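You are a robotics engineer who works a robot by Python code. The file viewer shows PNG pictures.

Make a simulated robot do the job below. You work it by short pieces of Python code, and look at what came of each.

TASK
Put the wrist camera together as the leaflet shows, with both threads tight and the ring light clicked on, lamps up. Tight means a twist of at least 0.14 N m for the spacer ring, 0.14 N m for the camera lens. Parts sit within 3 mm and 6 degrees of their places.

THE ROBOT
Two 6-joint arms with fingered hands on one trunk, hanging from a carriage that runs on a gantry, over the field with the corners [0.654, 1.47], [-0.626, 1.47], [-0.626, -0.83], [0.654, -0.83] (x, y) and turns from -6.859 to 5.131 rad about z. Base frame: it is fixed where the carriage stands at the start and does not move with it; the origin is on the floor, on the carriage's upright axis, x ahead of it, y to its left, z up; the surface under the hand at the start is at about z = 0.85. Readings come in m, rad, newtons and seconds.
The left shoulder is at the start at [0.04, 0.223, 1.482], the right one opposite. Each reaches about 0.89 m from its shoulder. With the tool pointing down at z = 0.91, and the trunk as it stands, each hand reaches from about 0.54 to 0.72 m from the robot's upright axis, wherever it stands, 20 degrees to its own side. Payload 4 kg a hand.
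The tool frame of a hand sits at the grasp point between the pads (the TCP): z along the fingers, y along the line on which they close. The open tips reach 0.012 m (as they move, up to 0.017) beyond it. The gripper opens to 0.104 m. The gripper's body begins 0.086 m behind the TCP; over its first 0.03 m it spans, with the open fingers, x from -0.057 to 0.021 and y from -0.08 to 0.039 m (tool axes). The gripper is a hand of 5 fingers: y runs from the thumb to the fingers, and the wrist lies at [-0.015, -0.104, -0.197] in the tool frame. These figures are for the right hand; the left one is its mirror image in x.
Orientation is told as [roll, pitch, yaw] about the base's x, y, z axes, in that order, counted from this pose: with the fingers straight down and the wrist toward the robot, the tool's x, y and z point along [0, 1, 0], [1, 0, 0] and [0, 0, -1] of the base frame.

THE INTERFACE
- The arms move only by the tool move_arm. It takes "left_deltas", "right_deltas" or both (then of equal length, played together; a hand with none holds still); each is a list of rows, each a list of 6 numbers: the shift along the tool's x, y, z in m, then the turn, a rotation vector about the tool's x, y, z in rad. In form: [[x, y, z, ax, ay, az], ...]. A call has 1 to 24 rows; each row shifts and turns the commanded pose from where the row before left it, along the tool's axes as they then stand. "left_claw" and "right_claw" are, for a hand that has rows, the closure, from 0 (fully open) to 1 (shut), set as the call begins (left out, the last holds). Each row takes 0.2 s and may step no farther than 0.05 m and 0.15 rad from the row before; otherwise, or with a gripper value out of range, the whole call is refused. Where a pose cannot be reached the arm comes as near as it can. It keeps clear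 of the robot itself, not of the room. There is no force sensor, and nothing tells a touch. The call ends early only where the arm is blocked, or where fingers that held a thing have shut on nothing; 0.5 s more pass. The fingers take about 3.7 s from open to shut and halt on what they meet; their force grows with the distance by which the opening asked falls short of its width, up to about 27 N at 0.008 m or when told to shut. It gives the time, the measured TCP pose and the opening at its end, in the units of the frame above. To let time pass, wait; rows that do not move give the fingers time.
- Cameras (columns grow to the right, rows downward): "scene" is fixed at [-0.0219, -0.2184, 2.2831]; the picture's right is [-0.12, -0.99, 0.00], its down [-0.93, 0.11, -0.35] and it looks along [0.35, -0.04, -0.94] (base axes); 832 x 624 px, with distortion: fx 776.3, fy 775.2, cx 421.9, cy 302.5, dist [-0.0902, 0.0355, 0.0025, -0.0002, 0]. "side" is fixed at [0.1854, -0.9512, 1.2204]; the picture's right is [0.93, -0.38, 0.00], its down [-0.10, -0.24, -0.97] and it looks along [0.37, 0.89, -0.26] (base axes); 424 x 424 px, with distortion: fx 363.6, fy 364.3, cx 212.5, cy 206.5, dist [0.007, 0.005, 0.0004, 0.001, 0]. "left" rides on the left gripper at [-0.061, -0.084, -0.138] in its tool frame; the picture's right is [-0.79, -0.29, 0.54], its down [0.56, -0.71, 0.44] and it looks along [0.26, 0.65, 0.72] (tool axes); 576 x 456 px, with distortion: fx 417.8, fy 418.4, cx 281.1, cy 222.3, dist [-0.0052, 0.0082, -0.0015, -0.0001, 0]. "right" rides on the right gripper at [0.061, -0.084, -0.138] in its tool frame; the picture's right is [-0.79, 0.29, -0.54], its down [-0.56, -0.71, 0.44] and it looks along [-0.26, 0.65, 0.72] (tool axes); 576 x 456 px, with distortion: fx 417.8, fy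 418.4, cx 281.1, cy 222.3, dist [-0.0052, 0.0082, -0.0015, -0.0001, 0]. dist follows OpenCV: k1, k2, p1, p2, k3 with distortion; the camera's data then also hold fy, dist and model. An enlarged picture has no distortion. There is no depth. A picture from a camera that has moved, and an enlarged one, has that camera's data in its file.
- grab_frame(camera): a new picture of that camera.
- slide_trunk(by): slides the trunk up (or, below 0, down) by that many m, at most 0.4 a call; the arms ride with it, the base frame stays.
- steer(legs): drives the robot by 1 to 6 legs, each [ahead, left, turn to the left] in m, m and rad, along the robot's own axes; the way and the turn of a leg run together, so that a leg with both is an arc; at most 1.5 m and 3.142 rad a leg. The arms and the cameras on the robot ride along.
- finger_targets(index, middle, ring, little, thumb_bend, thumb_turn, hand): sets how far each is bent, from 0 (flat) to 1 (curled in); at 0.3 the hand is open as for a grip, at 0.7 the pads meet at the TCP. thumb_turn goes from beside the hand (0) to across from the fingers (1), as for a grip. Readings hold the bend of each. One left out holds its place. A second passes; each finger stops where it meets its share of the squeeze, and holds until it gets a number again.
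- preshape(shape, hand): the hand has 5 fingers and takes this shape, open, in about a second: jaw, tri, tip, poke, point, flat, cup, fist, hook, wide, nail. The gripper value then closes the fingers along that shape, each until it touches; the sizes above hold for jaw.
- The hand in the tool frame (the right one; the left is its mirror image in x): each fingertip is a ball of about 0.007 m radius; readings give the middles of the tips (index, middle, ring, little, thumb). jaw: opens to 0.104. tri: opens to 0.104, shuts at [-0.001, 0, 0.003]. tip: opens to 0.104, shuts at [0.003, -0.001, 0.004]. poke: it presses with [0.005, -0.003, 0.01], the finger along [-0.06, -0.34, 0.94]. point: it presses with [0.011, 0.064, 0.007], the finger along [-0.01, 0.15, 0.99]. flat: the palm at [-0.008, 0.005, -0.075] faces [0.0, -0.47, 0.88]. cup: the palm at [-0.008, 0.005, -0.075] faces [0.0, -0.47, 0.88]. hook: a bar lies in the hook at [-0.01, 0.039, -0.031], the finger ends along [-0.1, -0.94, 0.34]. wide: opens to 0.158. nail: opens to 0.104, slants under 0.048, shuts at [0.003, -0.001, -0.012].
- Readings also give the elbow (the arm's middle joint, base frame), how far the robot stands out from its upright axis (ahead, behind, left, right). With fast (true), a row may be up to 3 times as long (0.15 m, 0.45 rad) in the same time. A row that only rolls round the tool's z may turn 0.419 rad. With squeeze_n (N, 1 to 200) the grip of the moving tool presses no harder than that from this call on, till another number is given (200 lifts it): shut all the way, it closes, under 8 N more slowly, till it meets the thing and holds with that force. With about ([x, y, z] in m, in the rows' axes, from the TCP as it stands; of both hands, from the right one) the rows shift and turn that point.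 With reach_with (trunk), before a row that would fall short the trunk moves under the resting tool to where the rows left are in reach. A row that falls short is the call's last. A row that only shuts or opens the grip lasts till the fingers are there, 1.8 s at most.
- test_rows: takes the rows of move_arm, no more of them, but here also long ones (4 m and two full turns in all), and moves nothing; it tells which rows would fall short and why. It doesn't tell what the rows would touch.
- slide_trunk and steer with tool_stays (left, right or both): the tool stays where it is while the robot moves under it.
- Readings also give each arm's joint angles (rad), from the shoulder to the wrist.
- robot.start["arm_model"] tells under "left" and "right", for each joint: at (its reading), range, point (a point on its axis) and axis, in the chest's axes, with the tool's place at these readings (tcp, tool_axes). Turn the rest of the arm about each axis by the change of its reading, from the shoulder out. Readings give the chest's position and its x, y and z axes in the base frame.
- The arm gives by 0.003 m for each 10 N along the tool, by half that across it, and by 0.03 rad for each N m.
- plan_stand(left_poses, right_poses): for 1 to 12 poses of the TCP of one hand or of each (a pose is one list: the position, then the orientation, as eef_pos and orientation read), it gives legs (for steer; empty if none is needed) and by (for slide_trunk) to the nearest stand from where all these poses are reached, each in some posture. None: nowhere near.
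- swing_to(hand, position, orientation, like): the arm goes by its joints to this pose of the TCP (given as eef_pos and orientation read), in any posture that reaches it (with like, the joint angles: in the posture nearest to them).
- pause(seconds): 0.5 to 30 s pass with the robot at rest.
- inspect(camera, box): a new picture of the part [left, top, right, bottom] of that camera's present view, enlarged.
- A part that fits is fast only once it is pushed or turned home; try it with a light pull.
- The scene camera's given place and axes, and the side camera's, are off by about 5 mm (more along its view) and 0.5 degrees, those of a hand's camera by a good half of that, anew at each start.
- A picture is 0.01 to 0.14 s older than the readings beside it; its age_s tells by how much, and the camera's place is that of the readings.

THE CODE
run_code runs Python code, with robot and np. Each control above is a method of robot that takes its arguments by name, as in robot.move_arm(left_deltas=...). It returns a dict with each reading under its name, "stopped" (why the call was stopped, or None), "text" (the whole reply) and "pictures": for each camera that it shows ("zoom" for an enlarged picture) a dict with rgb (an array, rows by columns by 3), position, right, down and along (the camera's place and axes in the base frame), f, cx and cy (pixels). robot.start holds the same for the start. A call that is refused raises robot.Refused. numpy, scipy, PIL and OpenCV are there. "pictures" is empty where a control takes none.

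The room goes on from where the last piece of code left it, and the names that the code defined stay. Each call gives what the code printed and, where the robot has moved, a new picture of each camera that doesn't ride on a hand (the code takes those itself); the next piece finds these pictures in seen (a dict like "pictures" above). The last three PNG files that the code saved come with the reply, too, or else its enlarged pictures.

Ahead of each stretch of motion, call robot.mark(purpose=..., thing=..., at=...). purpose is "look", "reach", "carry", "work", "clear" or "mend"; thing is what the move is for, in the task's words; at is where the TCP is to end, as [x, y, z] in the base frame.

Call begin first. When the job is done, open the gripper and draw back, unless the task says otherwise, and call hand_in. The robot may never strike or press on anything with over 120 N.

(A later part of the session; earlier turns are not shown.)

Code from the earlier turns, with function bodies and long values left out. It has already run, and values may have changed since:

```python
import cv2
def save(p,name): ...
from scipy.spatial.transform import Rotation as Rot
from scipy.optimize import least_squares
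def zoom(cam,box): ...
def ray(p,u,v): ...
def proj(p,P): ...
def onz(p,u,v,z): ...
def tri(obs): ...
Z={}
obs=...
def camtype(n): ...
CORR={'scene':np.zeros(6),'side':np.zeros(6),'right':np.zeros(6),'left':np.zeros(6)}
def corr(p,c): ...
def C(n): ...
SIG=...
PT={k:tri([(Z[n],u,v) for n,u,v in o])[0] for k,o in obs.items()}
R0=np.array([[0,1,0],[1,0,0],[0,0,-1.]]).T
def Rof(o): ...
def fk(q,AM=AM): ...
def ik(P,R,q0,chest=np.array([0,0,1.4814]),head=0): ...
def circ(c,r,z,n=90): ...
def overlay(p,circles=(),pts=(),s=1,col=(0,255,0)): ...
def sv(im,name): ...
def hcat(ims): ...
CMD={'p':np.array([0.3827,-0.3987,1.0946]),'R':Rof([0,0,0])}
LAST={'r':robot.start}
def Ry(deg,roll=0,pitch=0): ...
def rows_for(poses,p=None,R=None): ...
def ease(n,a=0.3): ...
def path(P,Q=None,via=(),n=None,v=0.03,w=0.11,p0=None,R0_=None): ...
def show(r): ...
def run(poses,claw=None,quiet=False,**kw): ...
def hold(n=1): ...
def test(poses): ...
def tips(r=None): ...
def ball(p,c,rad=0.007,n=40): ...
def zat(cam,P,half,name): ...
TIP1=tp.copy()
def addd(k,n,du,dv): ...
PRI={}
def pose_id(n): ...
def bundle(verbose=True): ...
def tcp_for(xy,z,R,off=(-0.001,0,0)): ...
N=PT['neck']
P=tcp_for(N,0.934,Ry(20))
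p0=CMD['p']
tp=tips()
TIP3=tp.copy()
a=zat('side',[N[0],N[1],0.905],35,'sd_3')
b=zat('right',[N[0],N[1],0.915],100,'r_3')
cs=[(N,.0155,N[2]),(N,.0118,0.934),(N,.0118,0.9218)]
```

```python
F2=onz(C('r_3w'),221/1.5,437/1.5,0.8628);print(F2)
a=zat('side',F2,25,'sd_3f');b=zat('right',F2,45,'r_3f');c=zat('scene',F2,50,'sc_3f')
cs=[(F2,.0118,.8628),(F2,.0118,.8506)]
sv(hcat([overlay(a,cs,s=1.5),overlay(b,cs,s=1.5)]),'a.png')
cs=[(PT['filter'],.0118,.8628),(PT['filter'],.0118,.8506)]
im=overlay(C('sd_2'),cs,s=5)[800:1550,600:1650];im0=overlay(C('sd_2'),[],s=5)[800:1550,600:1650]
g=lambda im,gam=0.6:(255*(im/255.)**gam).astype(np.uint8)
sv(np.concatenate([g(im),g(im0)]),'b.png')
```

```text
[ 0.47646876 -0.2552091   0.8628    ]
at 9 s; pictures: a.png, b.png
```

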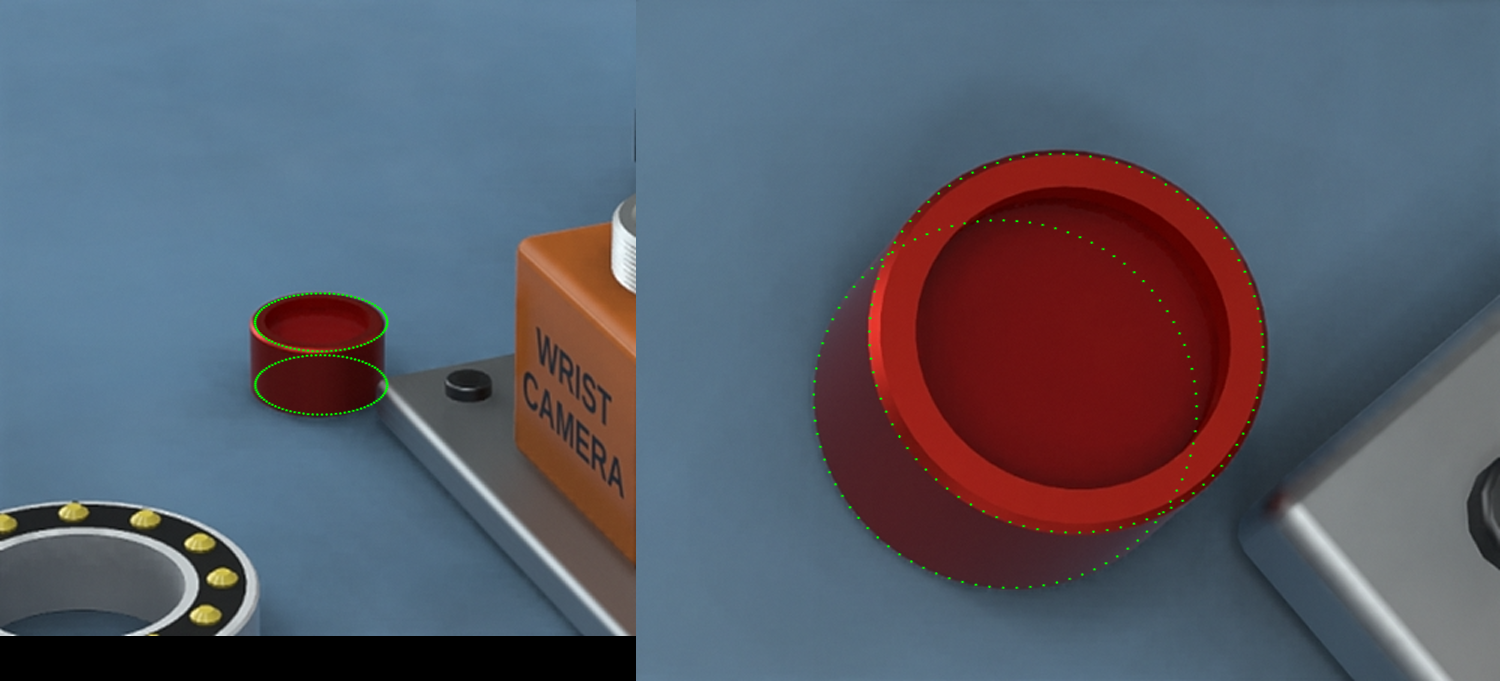

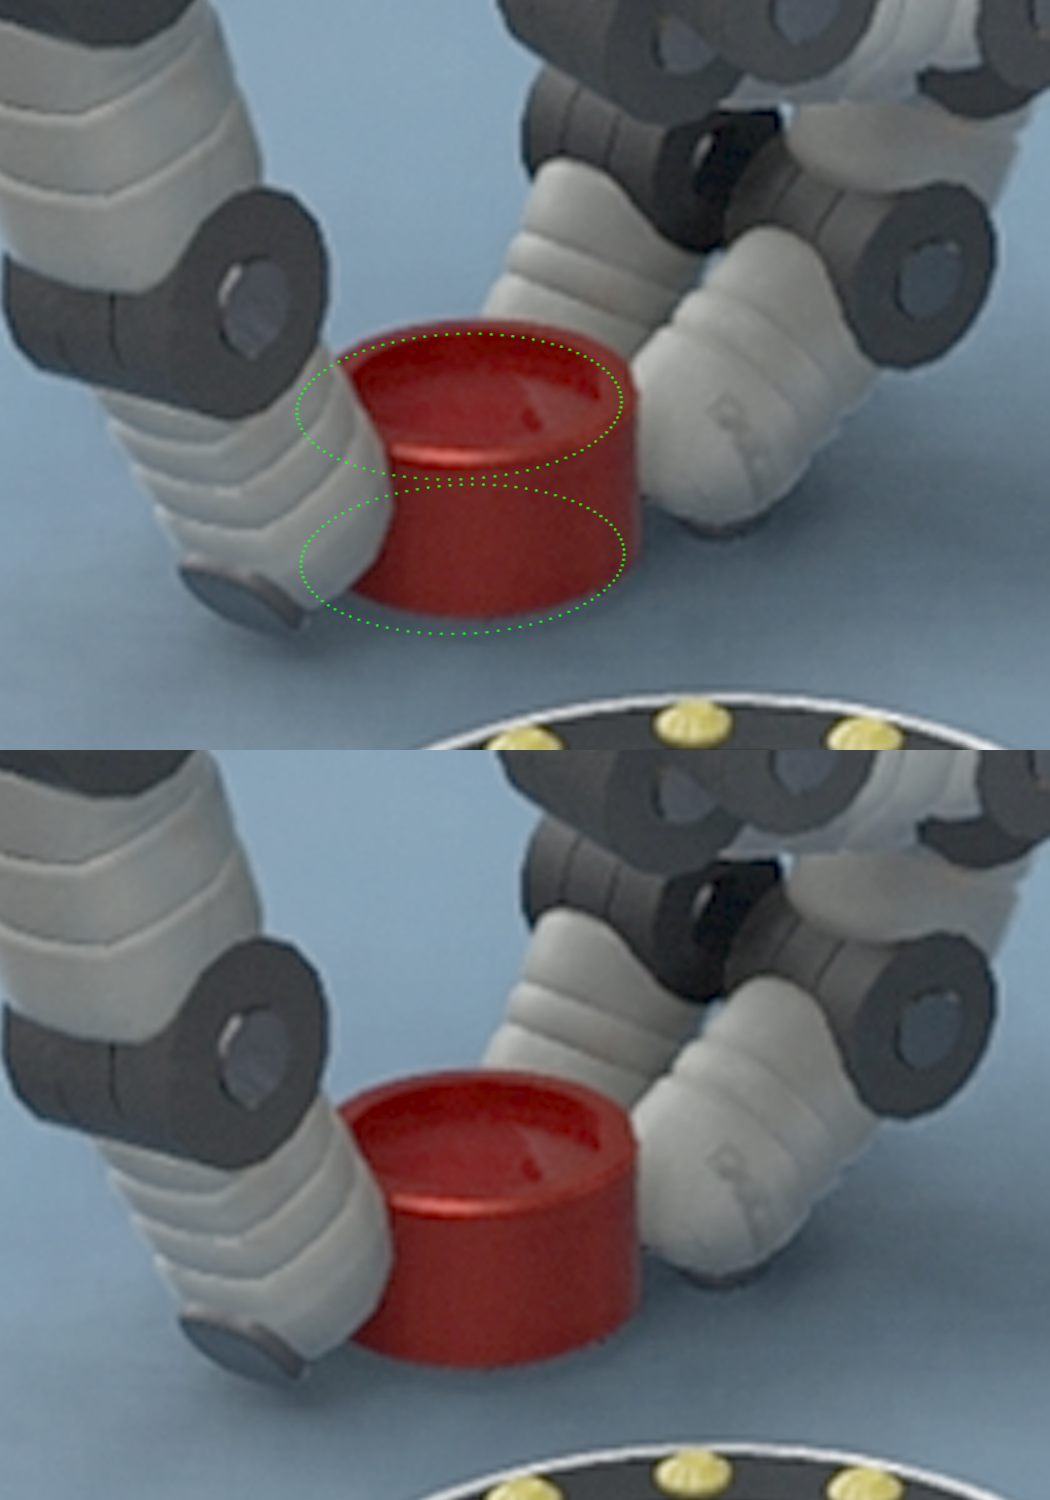

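```python
R2=Rof([0.002,0,0.346]);p2=np.array([0.4116,-0.2519,0.8626])
t2=p2+np.array([[0.0073,0.0159,0.0041],[-0.0101,0.0151,0.0042],[0.0006,-0.017,0.0028]])@R2.T
b=C('r_2');Fg=PT['filter']+R2@np.array([.0009,.0021,0])
im1=overlay(b,[ball(b,t) for t in t2]+[(Fg,.0118,.8629),(Fg,.0118,.8507)],s=1.7)
b=C('r_3');im2=overlay(b,[ball(b,t) for t in TIP3[[0,1,4]]],s=1.7)
sv(g(hcat([im1,im2])),'a.png')
a=C('sd_2');im=overlay(a,[ball(a,t) for t in t2]+[(Fg,.0118,.8629),(Fg,.0118,.8507)],s=5)[800:1550,600:1650]
a=zat('side',TIP3[4]+[0.007,0,0.01],18,'sd_3t')
sv(g(hcat([im,overlay(a,[ball(a,t) for t in TIP3[[0,1,4]]],s=1.8)])),'b.png')
```

```text
at 9 s; pictures: a.png, b.png
```

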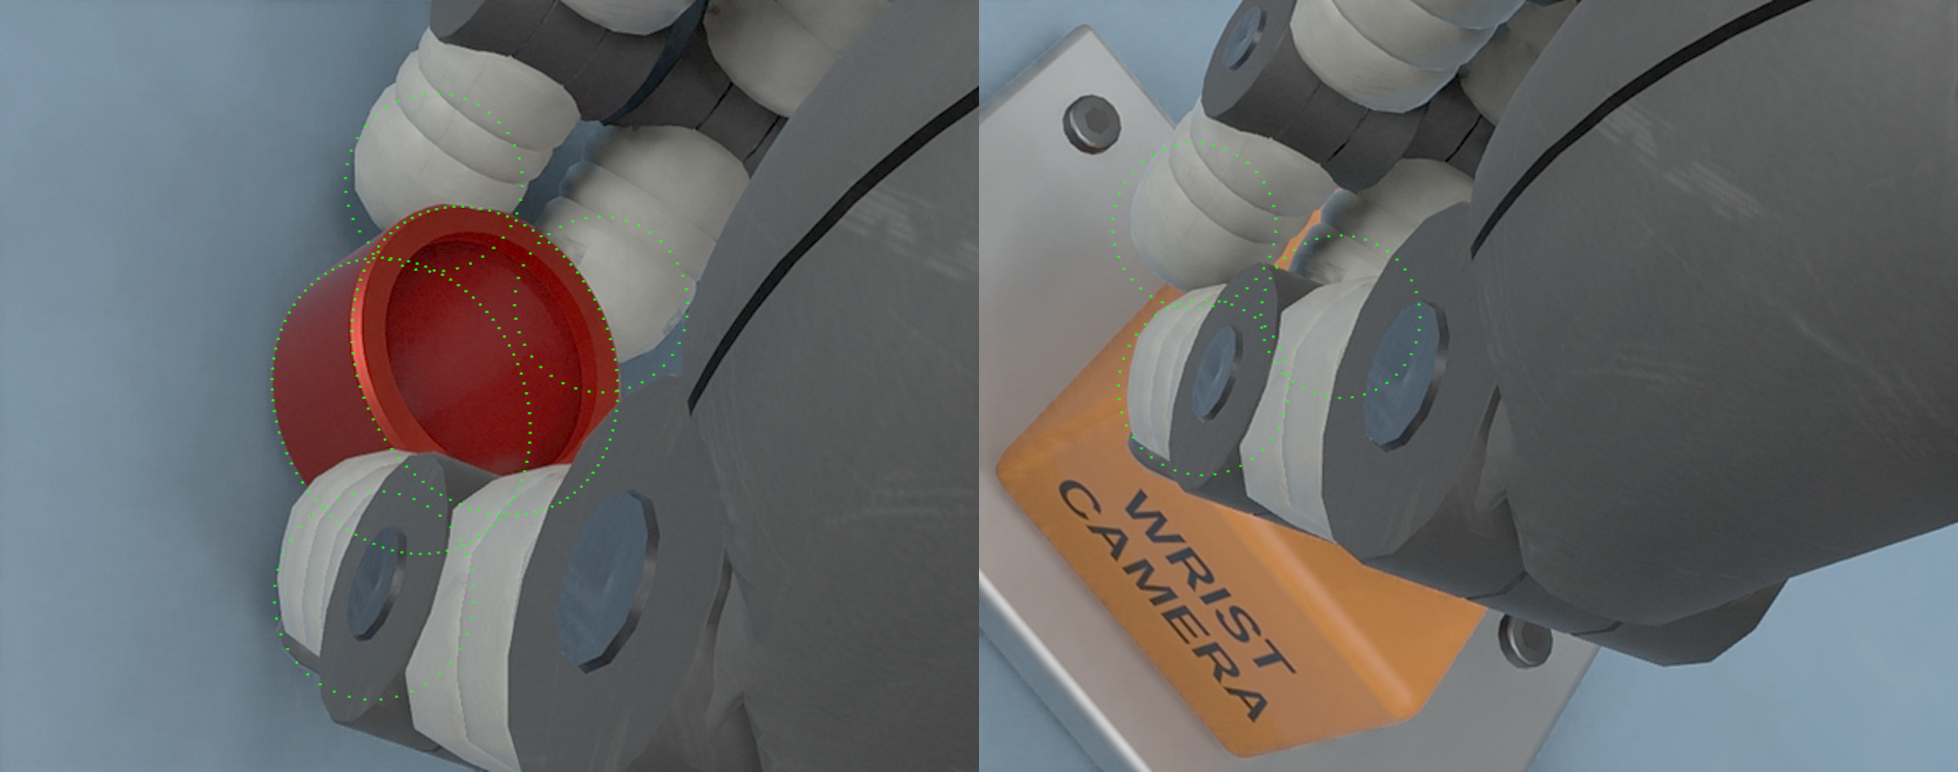

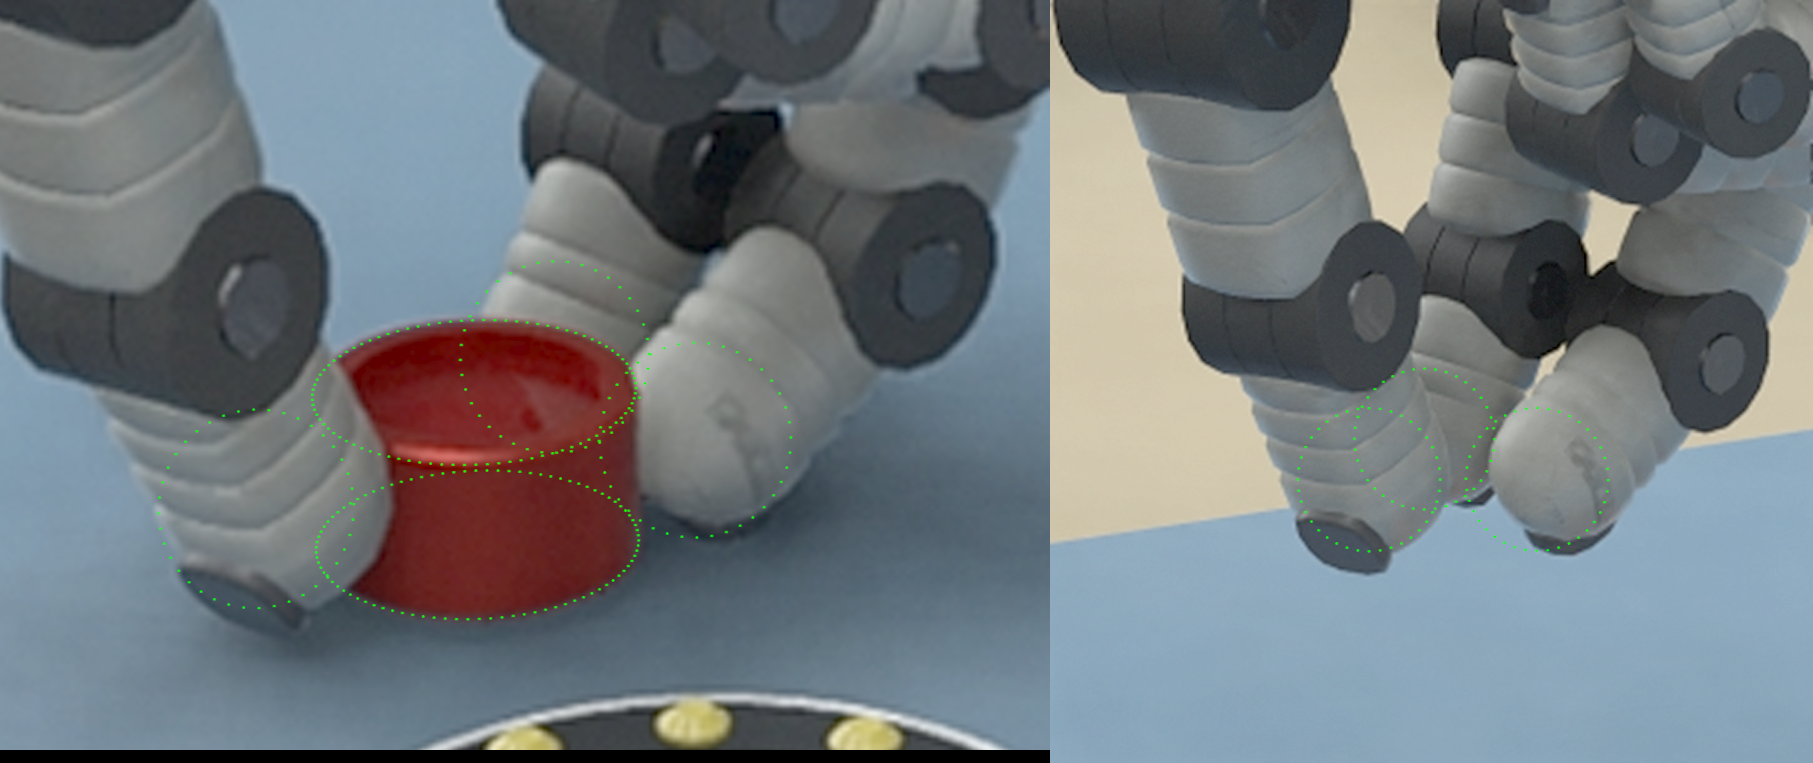

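```python
F2=np.array([0.4763,-0.2552,0.8628])
robot.mark(purpose='mend',thing='red filter',at=[F2[0],F2[1],0.85])
r=robot.preshape(shape='nail',hand='right');LAST['r']=r;show(r)
P=tcp_for(F2,0.880,Ry(40),off=(0.0035,-0.001,0))
r=run(path(P,Ry(40),via=[[P[0],P[1],0.96],[P[0],P[1],0.94]],n=12),claw=0.66,squeeze_n=5)
tp=tips();TIP4=tp.copy()
a=zat('side',[F2[0],F2[1],0.885],28,'sd_4');b=zat('right',[F2[0],F2[1],0.88],100,'r_4')
cs=[(F2,.0118,.8628),(F2,.0118,.8506)]
sv(g(hcat([overlay(a,[ball(a,t) for t in tp[[0,4]]],s=2),overlay(b,cs+[ball(b,t) for t in tp[[0,4]]],s=1.8)])),'a.png')
```

```text
t 10.1 stop None pos [0.4689, -0.2964, 0.957] ori [0.002, 0.0, 0.346] w 0.0959 | err mm [0.2 0.  0.2] mrad [ 1. -2. -0.]
  tips [[0.01, 0.0527, 0.0052], [-0.0096, -0.0039, -0.0459], [-0.0258, -0.0074, -0.0552], [-0.0418, -0.0093, -0.0616], [-0.0003, -0.0583, 0.0018]] bend [0.33, 0.92, 0.95, 0.96, 0.35, 0.98] chest [0.0002, -0.0002, 1.4814]
t 13.0 stop None pos [0.4789, -0.2578, 0.8816] ori [0.001, 0.004, 0.697] w 0.0356 | err mm [-0.4 -0.6  1.6] mrad [-2.  4. -1.]
  tips [[0.0081, 0.0232, -0.0127], [-0.0097, -0.0036, -0.0463], [-0.0258, -0.0074, -0.0552], [-0.0418, -0.0093, -0.0616], [0.0008, -0.0253, -0.0125]] bend [0.68, 0.93, 0.95, 0.96, 0.47, 1.0] chest [0.0002, -0.0002, 1.4814]
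at 13 s; pictures: scene, side, a.png
```

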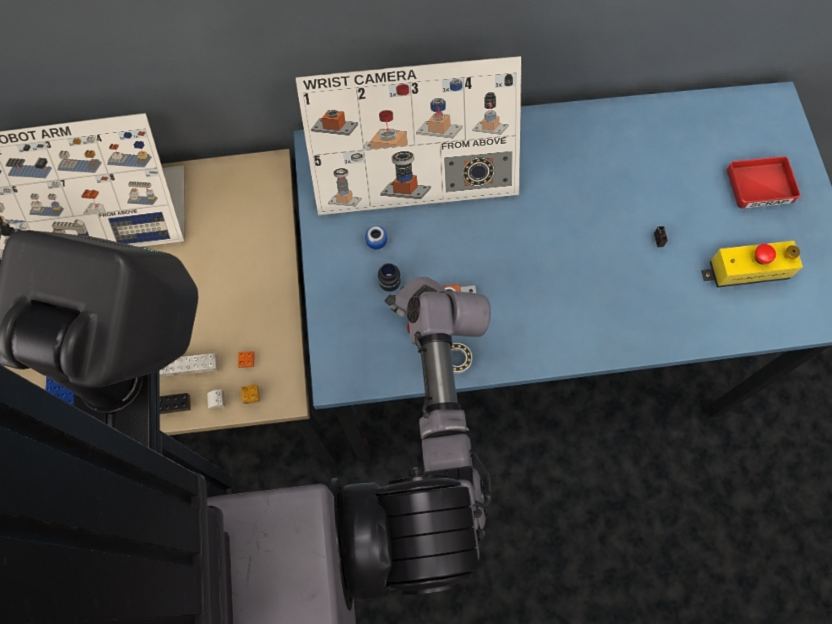

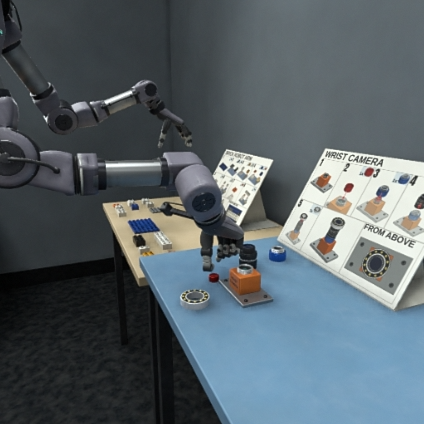

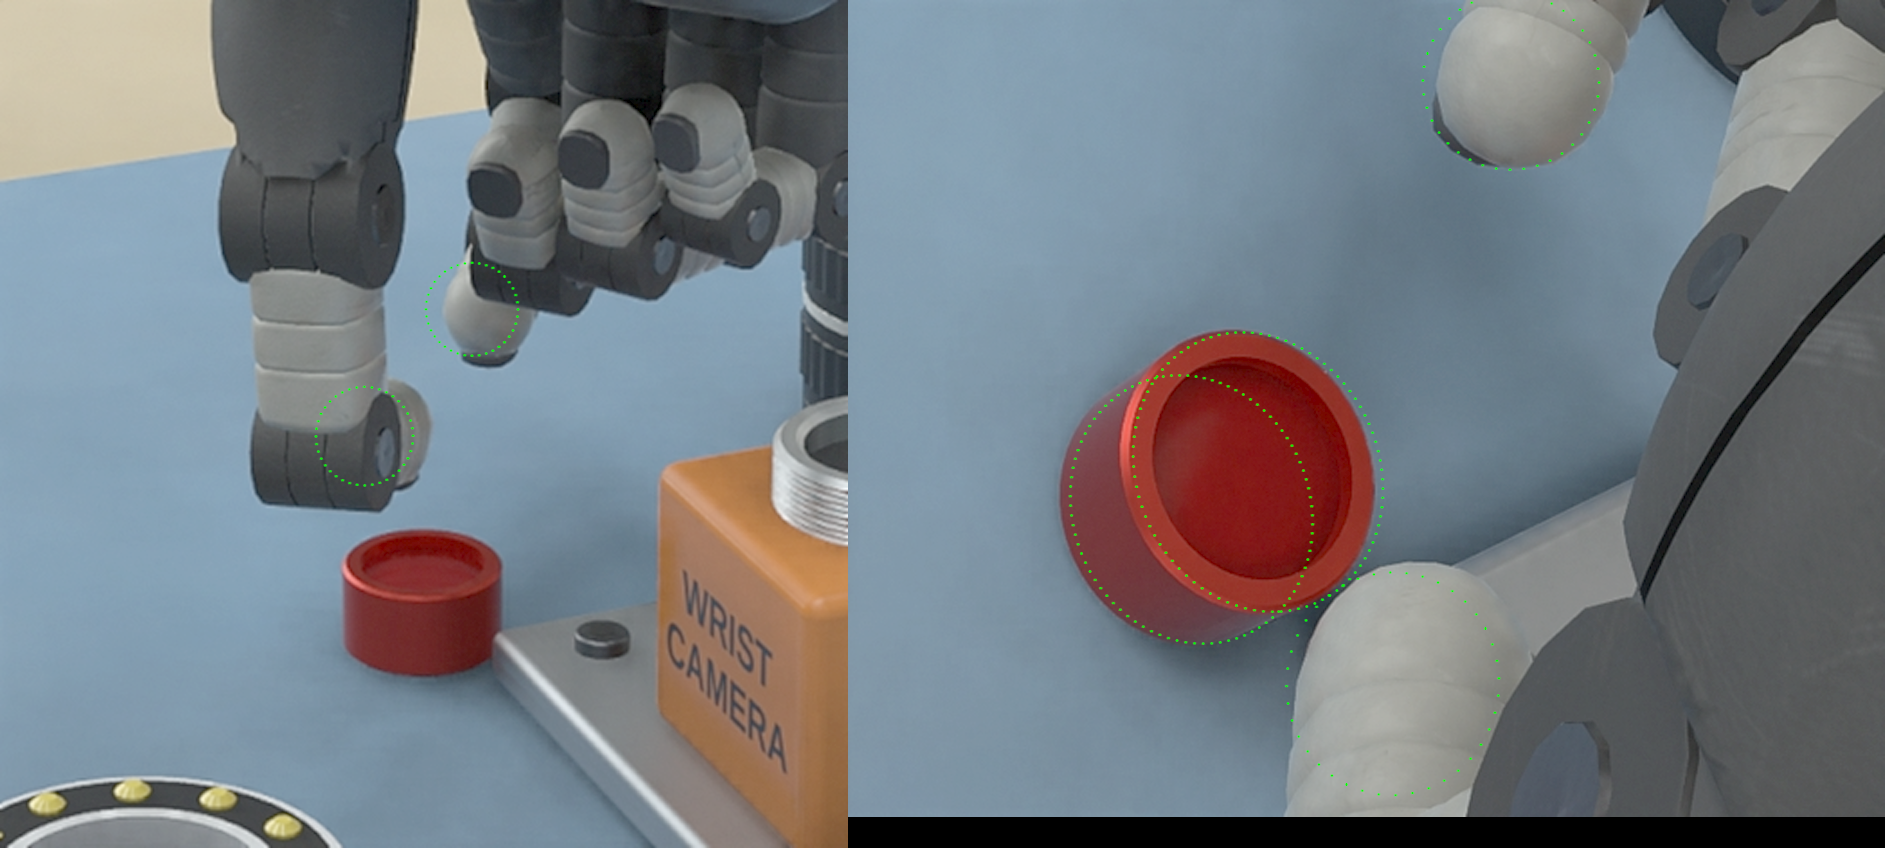

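```python
rr=robot.grab_frame(camera='right');print([k for k in rr]);print(rr['text'][:600])
def addp(k,n,x,y,s=1,x0=0): obs.setdefault(k,[]).append((n,(x-x0+.5)/s-.5,(y+.5)/s-.5))
addp('S1','r_3',973,128,1.8,848)
F2old=np.array([0.47646876,-0.2552091,0.8628]);PT['F2']=F2old.copy();addd('F2','r_3f',-0.3,-0.8);addd('F2','sd_3f',-2.3,0)
PT['F2']=F2.copy();addd('F2','r_4',-10.5/1.8,-1/1.8)
a=zat('right',PT['lens'],55,'r_4l');b=zat('right',PT['spacer'],45,'r_4s');Z['r_4w']=rr['pictures']['right']
sv(g(hcat([overlay(a,[(PT['lens'],.0155,PT['lens'][2])],s=1.5),overlay(b,[(PT['spacer'],.0155,PT['spacer'][2])],s=1.5)])),'a.png')
sv(hcat([overlay(C('r_4w'),pts=[PT[s] for s in('S1','S2','S3','S4')],s=1.5),overlay(C('sc_3f'),[(F2,.0118,.8628)])]),'b.png')
```

```text
['stopped', 'text', 'taken', 'pictures']
taken
at 13 s; pictures: a.png, b.png
```

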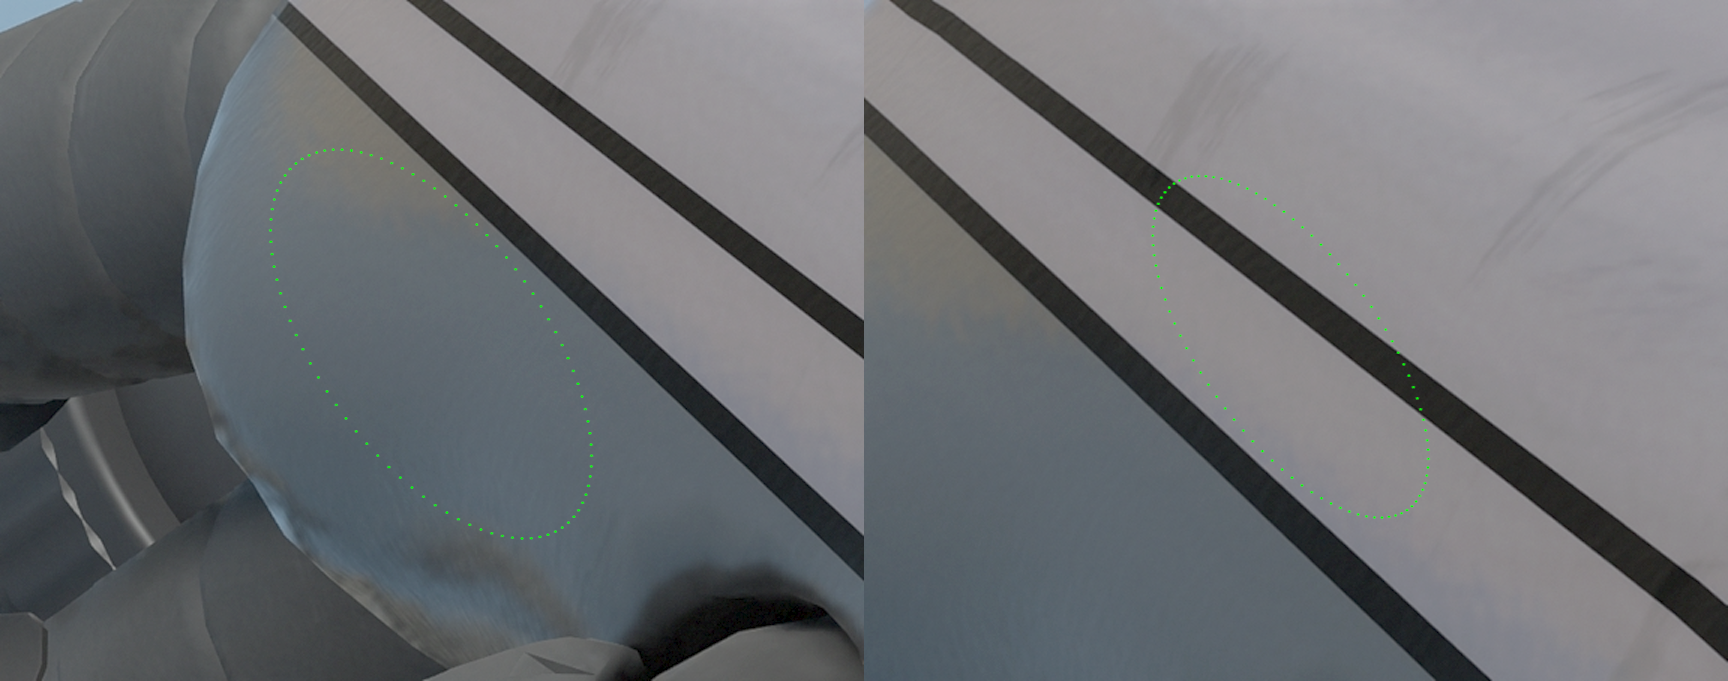

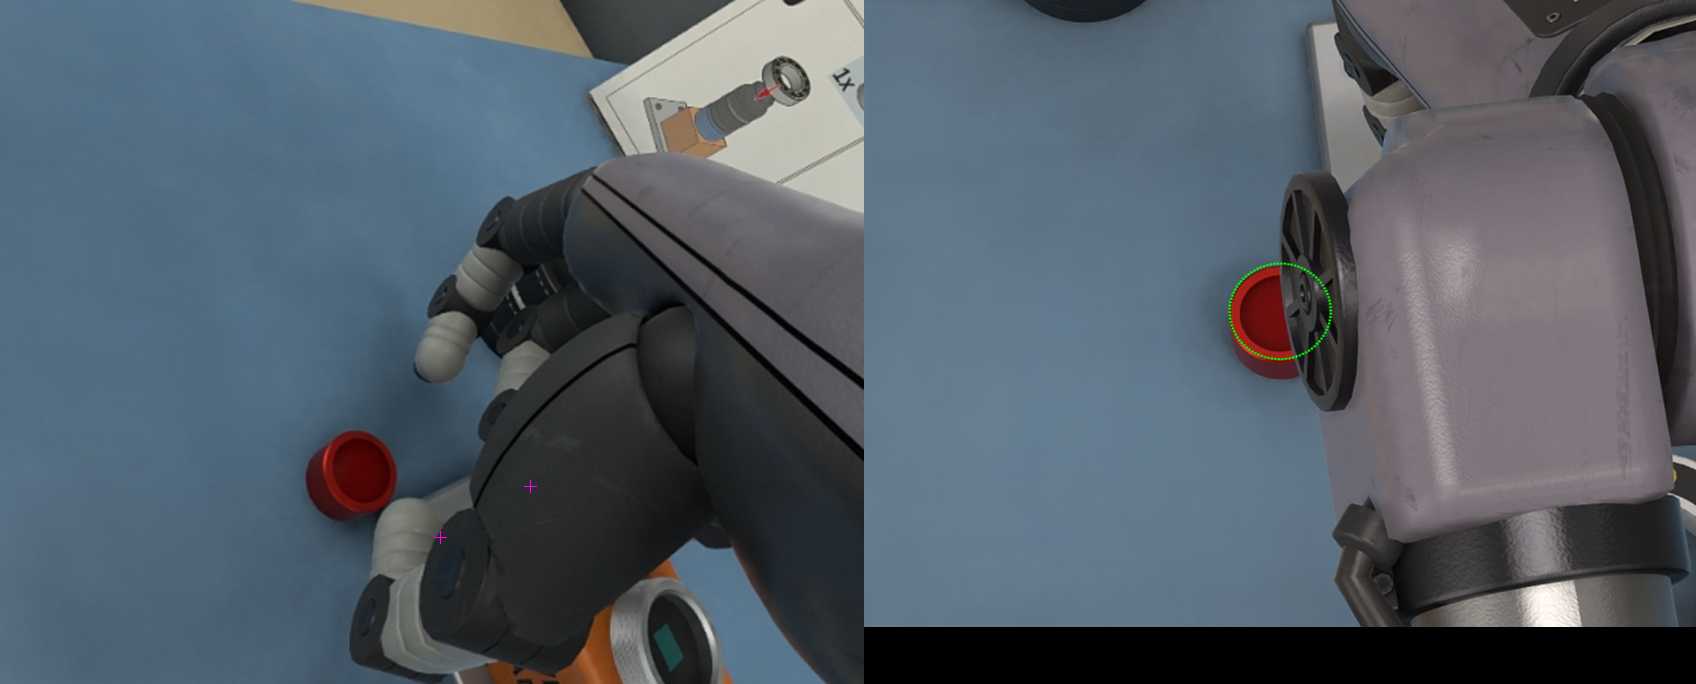

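```python
def teal(p):
    im=np.asarray(p['rgb']).astype(float);im=cv2.GaussianBlur(im,(0,0),0.8)
    s=im[...,1]-im[...,0];m=(s>18)&(im[...,1]>=im[...,2]-2)&(im[...,0]<70)
    n,l,st,c=cv2.connectedComponentsWithStats(m.astype(np.uint8));i=1+np.argmax(st[1:,4]);return c[i],st[i]
zat('right',PT['sensor'],50,'r_4n');c,st=teal(Z['r_4n']);print(c,st,proj(C('r_4n'),PT['sensor']))
obs['sensor']=[('sc_base',*teal(Z['sc_base'])[0]),('r_base',*teal(Z['r_base'])[0]),('r_4n',*c)];print(obs['sensor'])
PT['F2']=F2.copy();addd('F2','sc_3f',0.7,2.5)
bundle()
p=Z['r_base'];Rs=Rof([0,0,-0.001]);ps=np.array([0.3825,-0.399,1.0949])
CT=Rs.T@(p['position']-ps);CR=Rs.T@np.stack([p['right'],p['down'],p['along']],1);print(CT,CR)
def tool_from(p):
    R=np.stack([p['right'],p['down'],p['along']],1)@CR.T;R=Rot.from_matrix(R).as_matrix();return p['position']-R@CT,R
for n in ('r_1','r_2','r_3','r_4','r_4n'):
    P,R=tool_from(Z[n]);print(n,P.round(4),Rot.from_matrix(R@R0.T).as_euler('xyz').round(4))
P,R=tool_from(Z['r_4'])
for nm,o in (('index',[(C('sd_4'),489/2,311/2),(C('r_4'),(1522-848)/1.8,82/1.8)]),('thumb',[(C('sd_4'),381/2,430/2),(C('r_4'),(1412-848)/1.8,676/1.8)])):
    X,e=tri(o);print(nm,X.round(4),e,(R.T@(X-P)).round(4))
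```

```text
[279.18671096 311.31960133] [  221   220   117   185 10535] [[285.74324487 316.06005727]]
[('sc_base', np.float64(406.75634517766497), np.float64(257.6751269035533)), ('r_base', np.float64(352.8154020385051), np.float64(153.59569648924122)), ('r_4n', np.float64(279.18671096345514), np.float64(311.3196013289037))]
scene [-0.0008 -0.0009 -0.0017  0.006  -0.004   0.0008]
side [ 0.0008 -0.0029 -0.0038 -0.001   0.0017  0.0029]
right [-0.0001  0.0005 -0.0005 -0.0025  0.0016 -0.005 ]
S1 [ 0.5372 -0.2818  0.8603] [0.8 0.6 0.8]
S2 [ 0.4932 -0.2819  0.8603] [0.7 0.6 0.8]
S3 [ 0.5373 -0.3778  0.8602] [0.8 0.7 0.8]
S4 [ 0.4935 -0.3777  0.8602] [0.7 0.6 0.8]
sensor [ 0.5153 -0.3298  0.9022] [0.7 0.6 0.8]
neck [ 0.5153 -0.3298  0.9069] [0.7 0.6 0.8]
spacer [ 0.6759 -0.2036  0.8795] [1.1 0.8 1. ]
lens [ 0.5808 -0.2201  0.9054] [0.9 0.7 0.9]
filter [ 0.4122 -0.2529  0.8631] [0.6 0.5 0.8]
ring [ 0.4025 -0.3314  0.8647] [0.6 0.5 0.8]
t1i [ 0.4417 -0.2326  0.9113] [0.6 0.5 0.6]
t1m [ 0.4479 -0.2496  0.912 ] [0.6 0.5 0.6]
t1t [ 0.3815 -0.2625  0.9124] [0.5 0.5 0.6]
F2 [ 0.4757 -0.2552  0.8628] [0.6 0.5 0.8]
cost 11.40867953586888 58
[ 0.06091697 -0.08306096 -0.1376    ] [[-0.78930991 -0.55880512 -0.25445297]
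 [ 0.29048946 -0.70484155  0.64715478]
 [-0.541       0.4369      0.7187    ]]
r_1 [ 0.4124 -0.2528  0.9139] [-2.200e-03 -3.000e-04  3.451e-01]
r_2 [ 0.4116 -0.2515  0.8622] [ 0.0004 -0.      0.3423]
r_3 [ 0.4692 -0.2975  0.9574] [2.000e-04 2.200e-03 3.443e-01]
r_4 [ 0.4795 -0.2596  0.8809] [-0.003   0.0044  0.6937]
r_4n [ 0.4795 -0.2596  0.8809] [-0.003   0.0044  0.6937]
index [ 0.4941 -0.2369  0.8931] [0.4, 0.4] [ 0.0081  0.0257 -0.0123]
thumb [ 0.461  -0.274   0.8944] [0.5, 0.5] [ 0.0008 -0.0234 -0.0134]
at 13 s; pictures: 071_zoom.png
```

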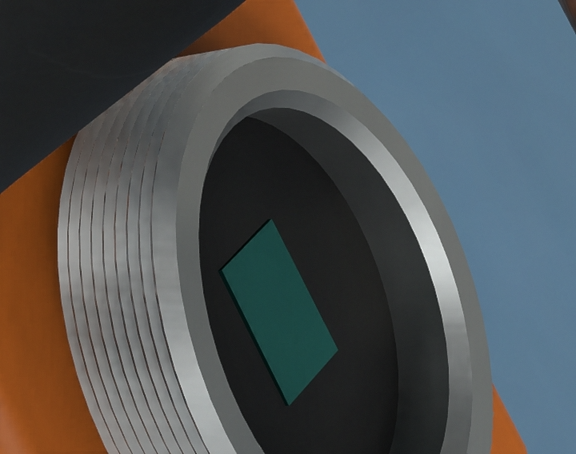

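```python
P=CMD['p']+[-0.0018,0.0005,0];P[2]=0.8462
robot.mark(purpose='mend',thing='red filter',at=P.tolist())
r=run(path(P,n=6))
tp=tips();F2=PT['F2']
a=zat('side',[F2[0],F2[1],0.865],22,'sd_5');b=zat('right',[F2[0],F2[1],0.86],110,'r_5')
cs=[(F2,.0118,.8628),(F2,.0118,.8506)]
sv(g(hcat([overlay(a,[ball(a,t) for t in tp[[0,4]]],s=2),overlay(b,cs+[ball(b,t) for t in tp[[0,4]]],s=1.8)])),'a.png')
P,R=tool_from(Z['r_5']);print(P.round(4),Rot.from_matrix(R@R0.T).as_euler('xyz').round(4))
```

```text
t 14.5 stop None pos [0.477, -0.2563, 0.8473] ori [0.001, 0.004, 0.697] w 0.0356 | err mm [-0.5  0.4  1.1] mrad [-2.  4. -1.]
  tips [[0.0081, 0.0232, -0.0127], [-0.0097, -0.0036, -0.0463], [-0.0258, -0.0074, -0.0552], [-0.0418, -0.0093, -0.0616], [0.0008, -0.0253, -0.0125]] bend [0.68, 0.93, 0.95, 0.96, 0.47, 1.0] chest [0.0002, -0.0002, 1.4814]
[ 0.4788 -0.258   0.8477] [-0.0037  0.0033  0.6935]
at 15 s; pictures: scene, side, a.png
```

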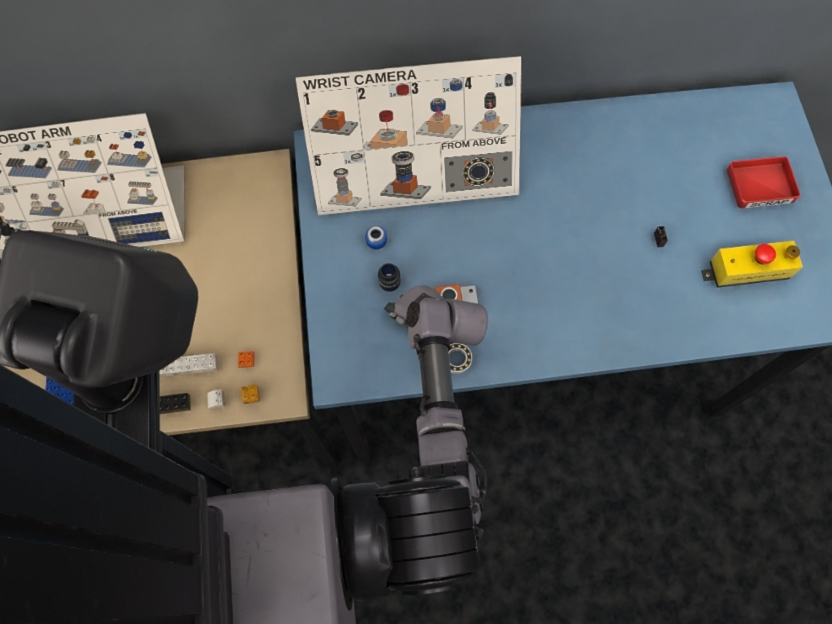

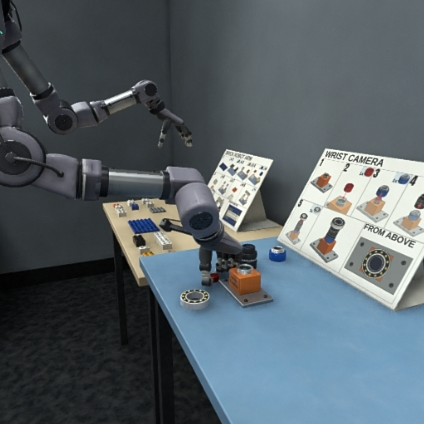

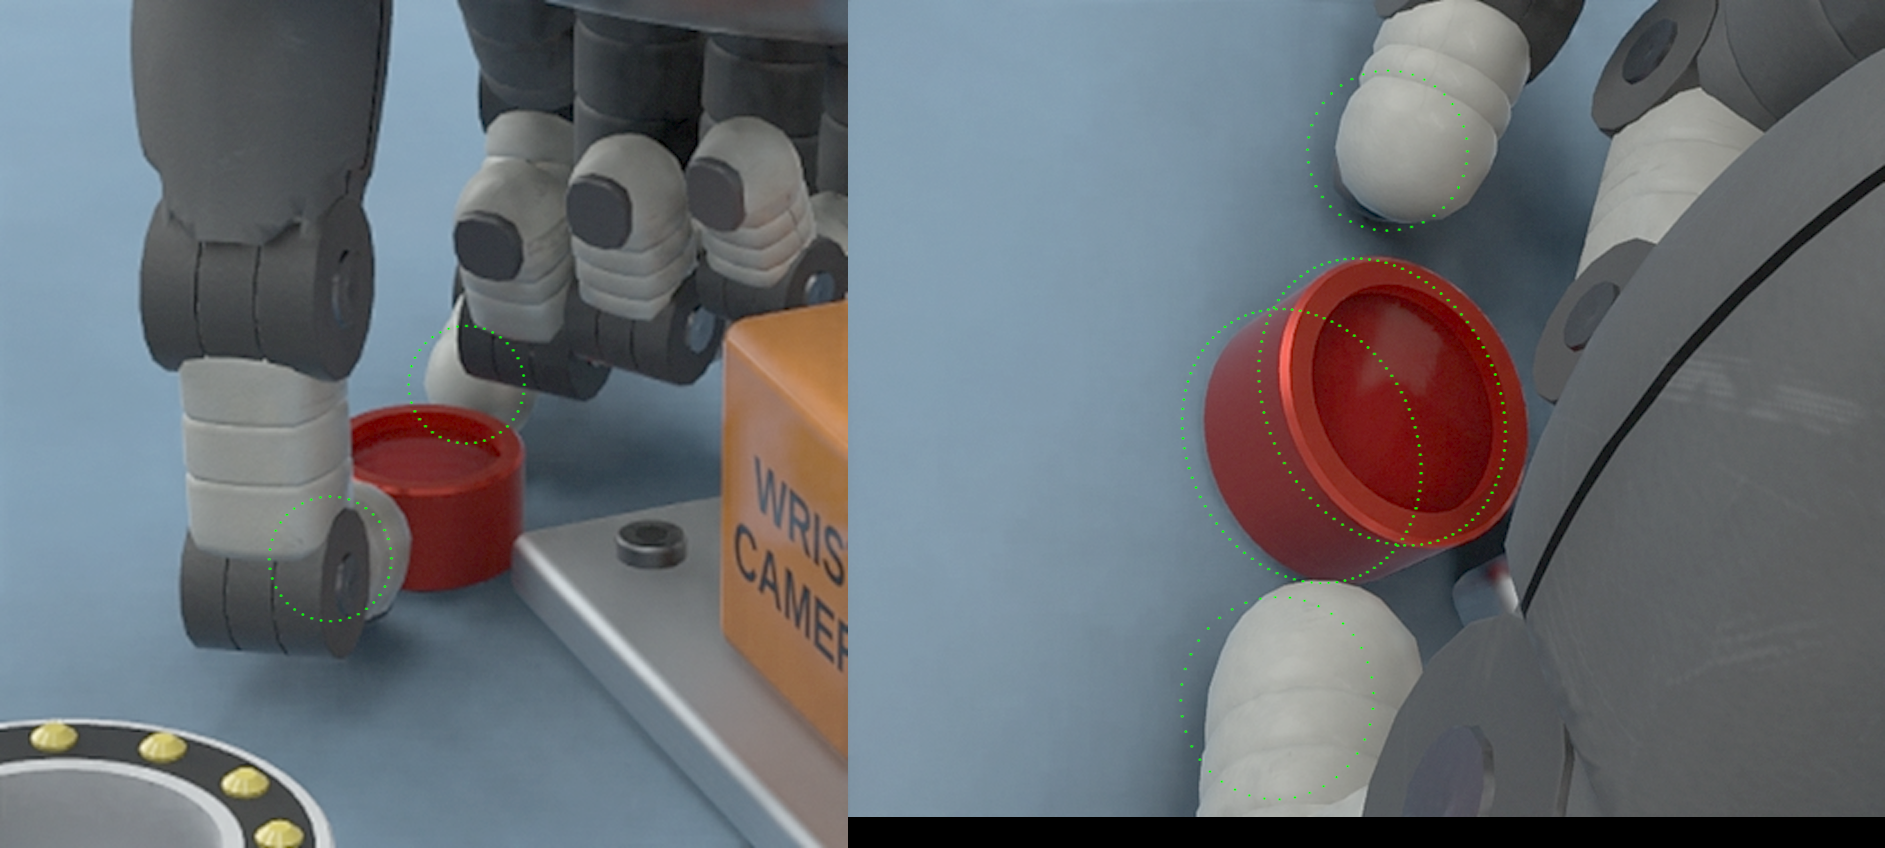

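```python
P=CMD['p']+CMD['R']@np.array([-0.0013,-0.0013,0.0017])
robot.mark(purpose='mend',thing='red filter',at=P.tolist())
run(path(P,n=2))
r=run(hold(1),claw=1.0,squeeze_n=4)
def look(name,P,hs=22,hr=110,cs=(),s=1.0):
    a=zat('side',P,hs,'sd_'+name);b=zat('right',P,hr,'r_'+name)
    return g(hcat([overlay(a,cs,s=1.7*s),overlay(b,cs,s=1.6*s)]))
sv(look('6',[F2[0],F2[1],0.862],cs=cs),'a.png')
```

```text
t 15.4 stop None pos [0.4792, -0.2588, 0.8455] ori [0.001, 0.004, 0.697] w 0.0356 | err mm [ 1.8 -0.2  1. ] mrad [-2.  4. -1.]
  tips [[0.0081, 0.0232, -0.0127], [-0.0097, -0.0036, -0.0463], [-0.0258, -0.0074, -0.0552], [-0.0418, -0.0093, -0.0616], [0.0008, -0.0253, -0.0125]] bend [0.68, 0.93, 0.95, 0.96, 0.47, 1.0] chest [0.0002, -0.0002, 1.4814]
t 16.9 stop None pos [0.4793, -0.2592, 0.8455] ori [0.001, 0.004, 0.697] w 0.019 | err mm [ 1.9 -0.6  1. ] mrad [-2.  4. -1.]
  tips [[0.0073, 0.0142, -0.0117], [-0.0099, -0.0036, -0.0527], [-0.0259, -0.0064, -0.0605], [-0.0422, -0.0098, -0.0664], [0.0007, -0.0202, -0.0129]] bend [0.73, 0.96, 0.98, 0.99, 0.5, 1.0] chest [0.0002, -0.0002, 1.4814]
at 17 s; pictures: scene, side, a.png
```

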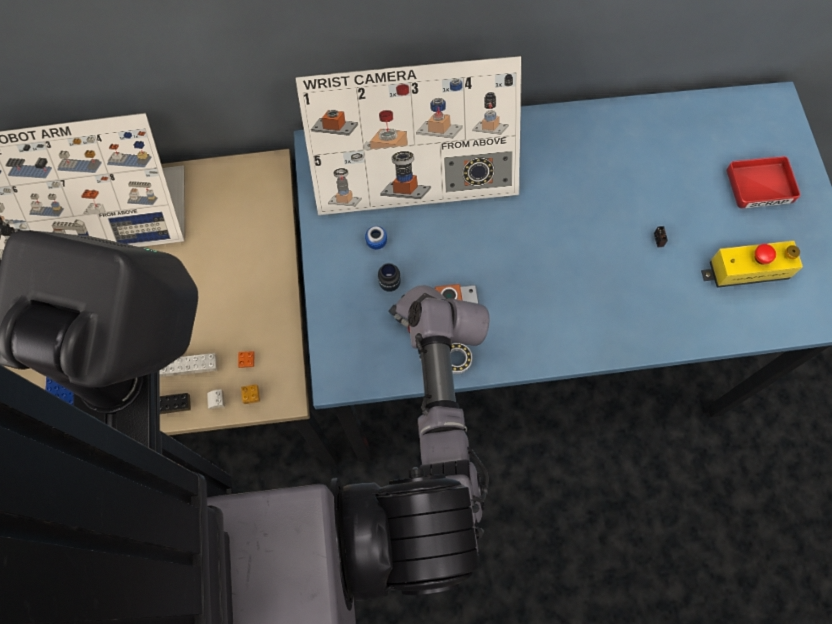

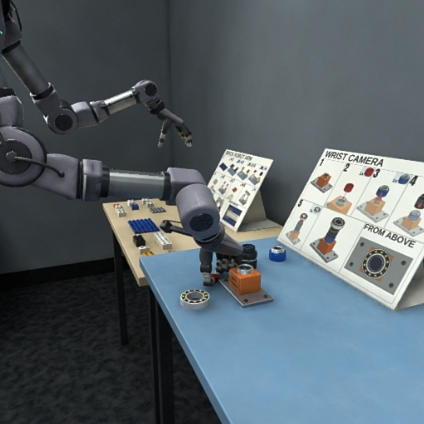

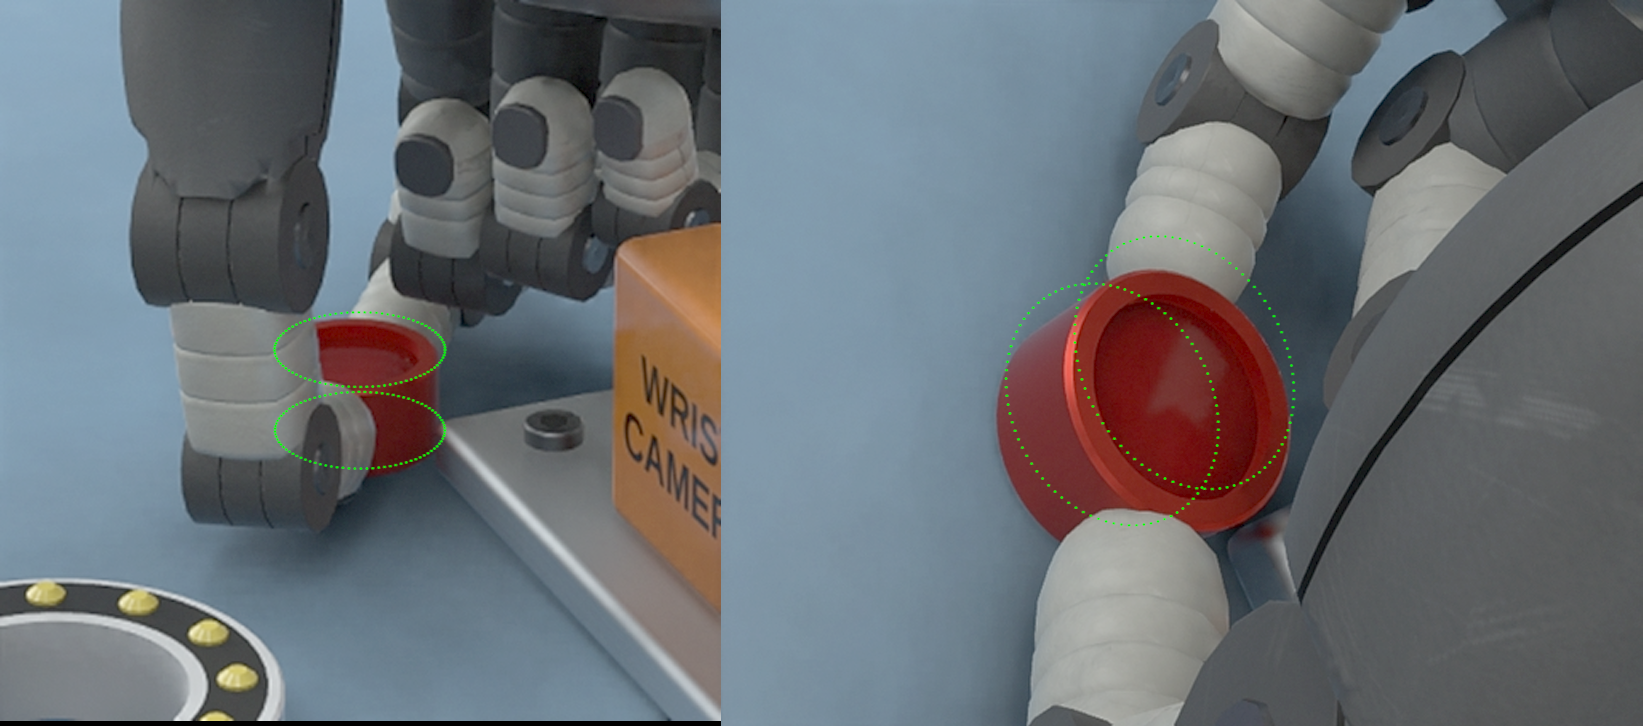

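```python
P=CMD['p']+[0,0,0.008]
robot.mark(purpose='carry',thing='red filter',at=[0.518,-0.332,0.90])
r=run(path(P,n=3))
im1=look('7',[F2[0],F2[1],0.868],s=0.8)
sv(im1,'a.png')
```

```text
t 17.8 stop None pos [0.4779, -0.2587, 0.8542] ori [0.001, 0.004, 0.697] w 0.0181 | err mm [ 0.5 -0.1  1.7] mrad [-2.  4. -1.]
  tips [[0.0073, 0.0142, -0.0117], [-0.0098, -0.0036, -0.054], [-0.0274, -0.0054, -0.0625], [-0.0419, -0.0091, -0.0666], [-0.0001, -0.02, -0.0127]] bend [0.73, 0.98, 1.0, 1.0, 0.5, 1.0] chest [0.0002, -0.0002, 1.4814]
at 18 s; pictures: scene, side, a.png
```

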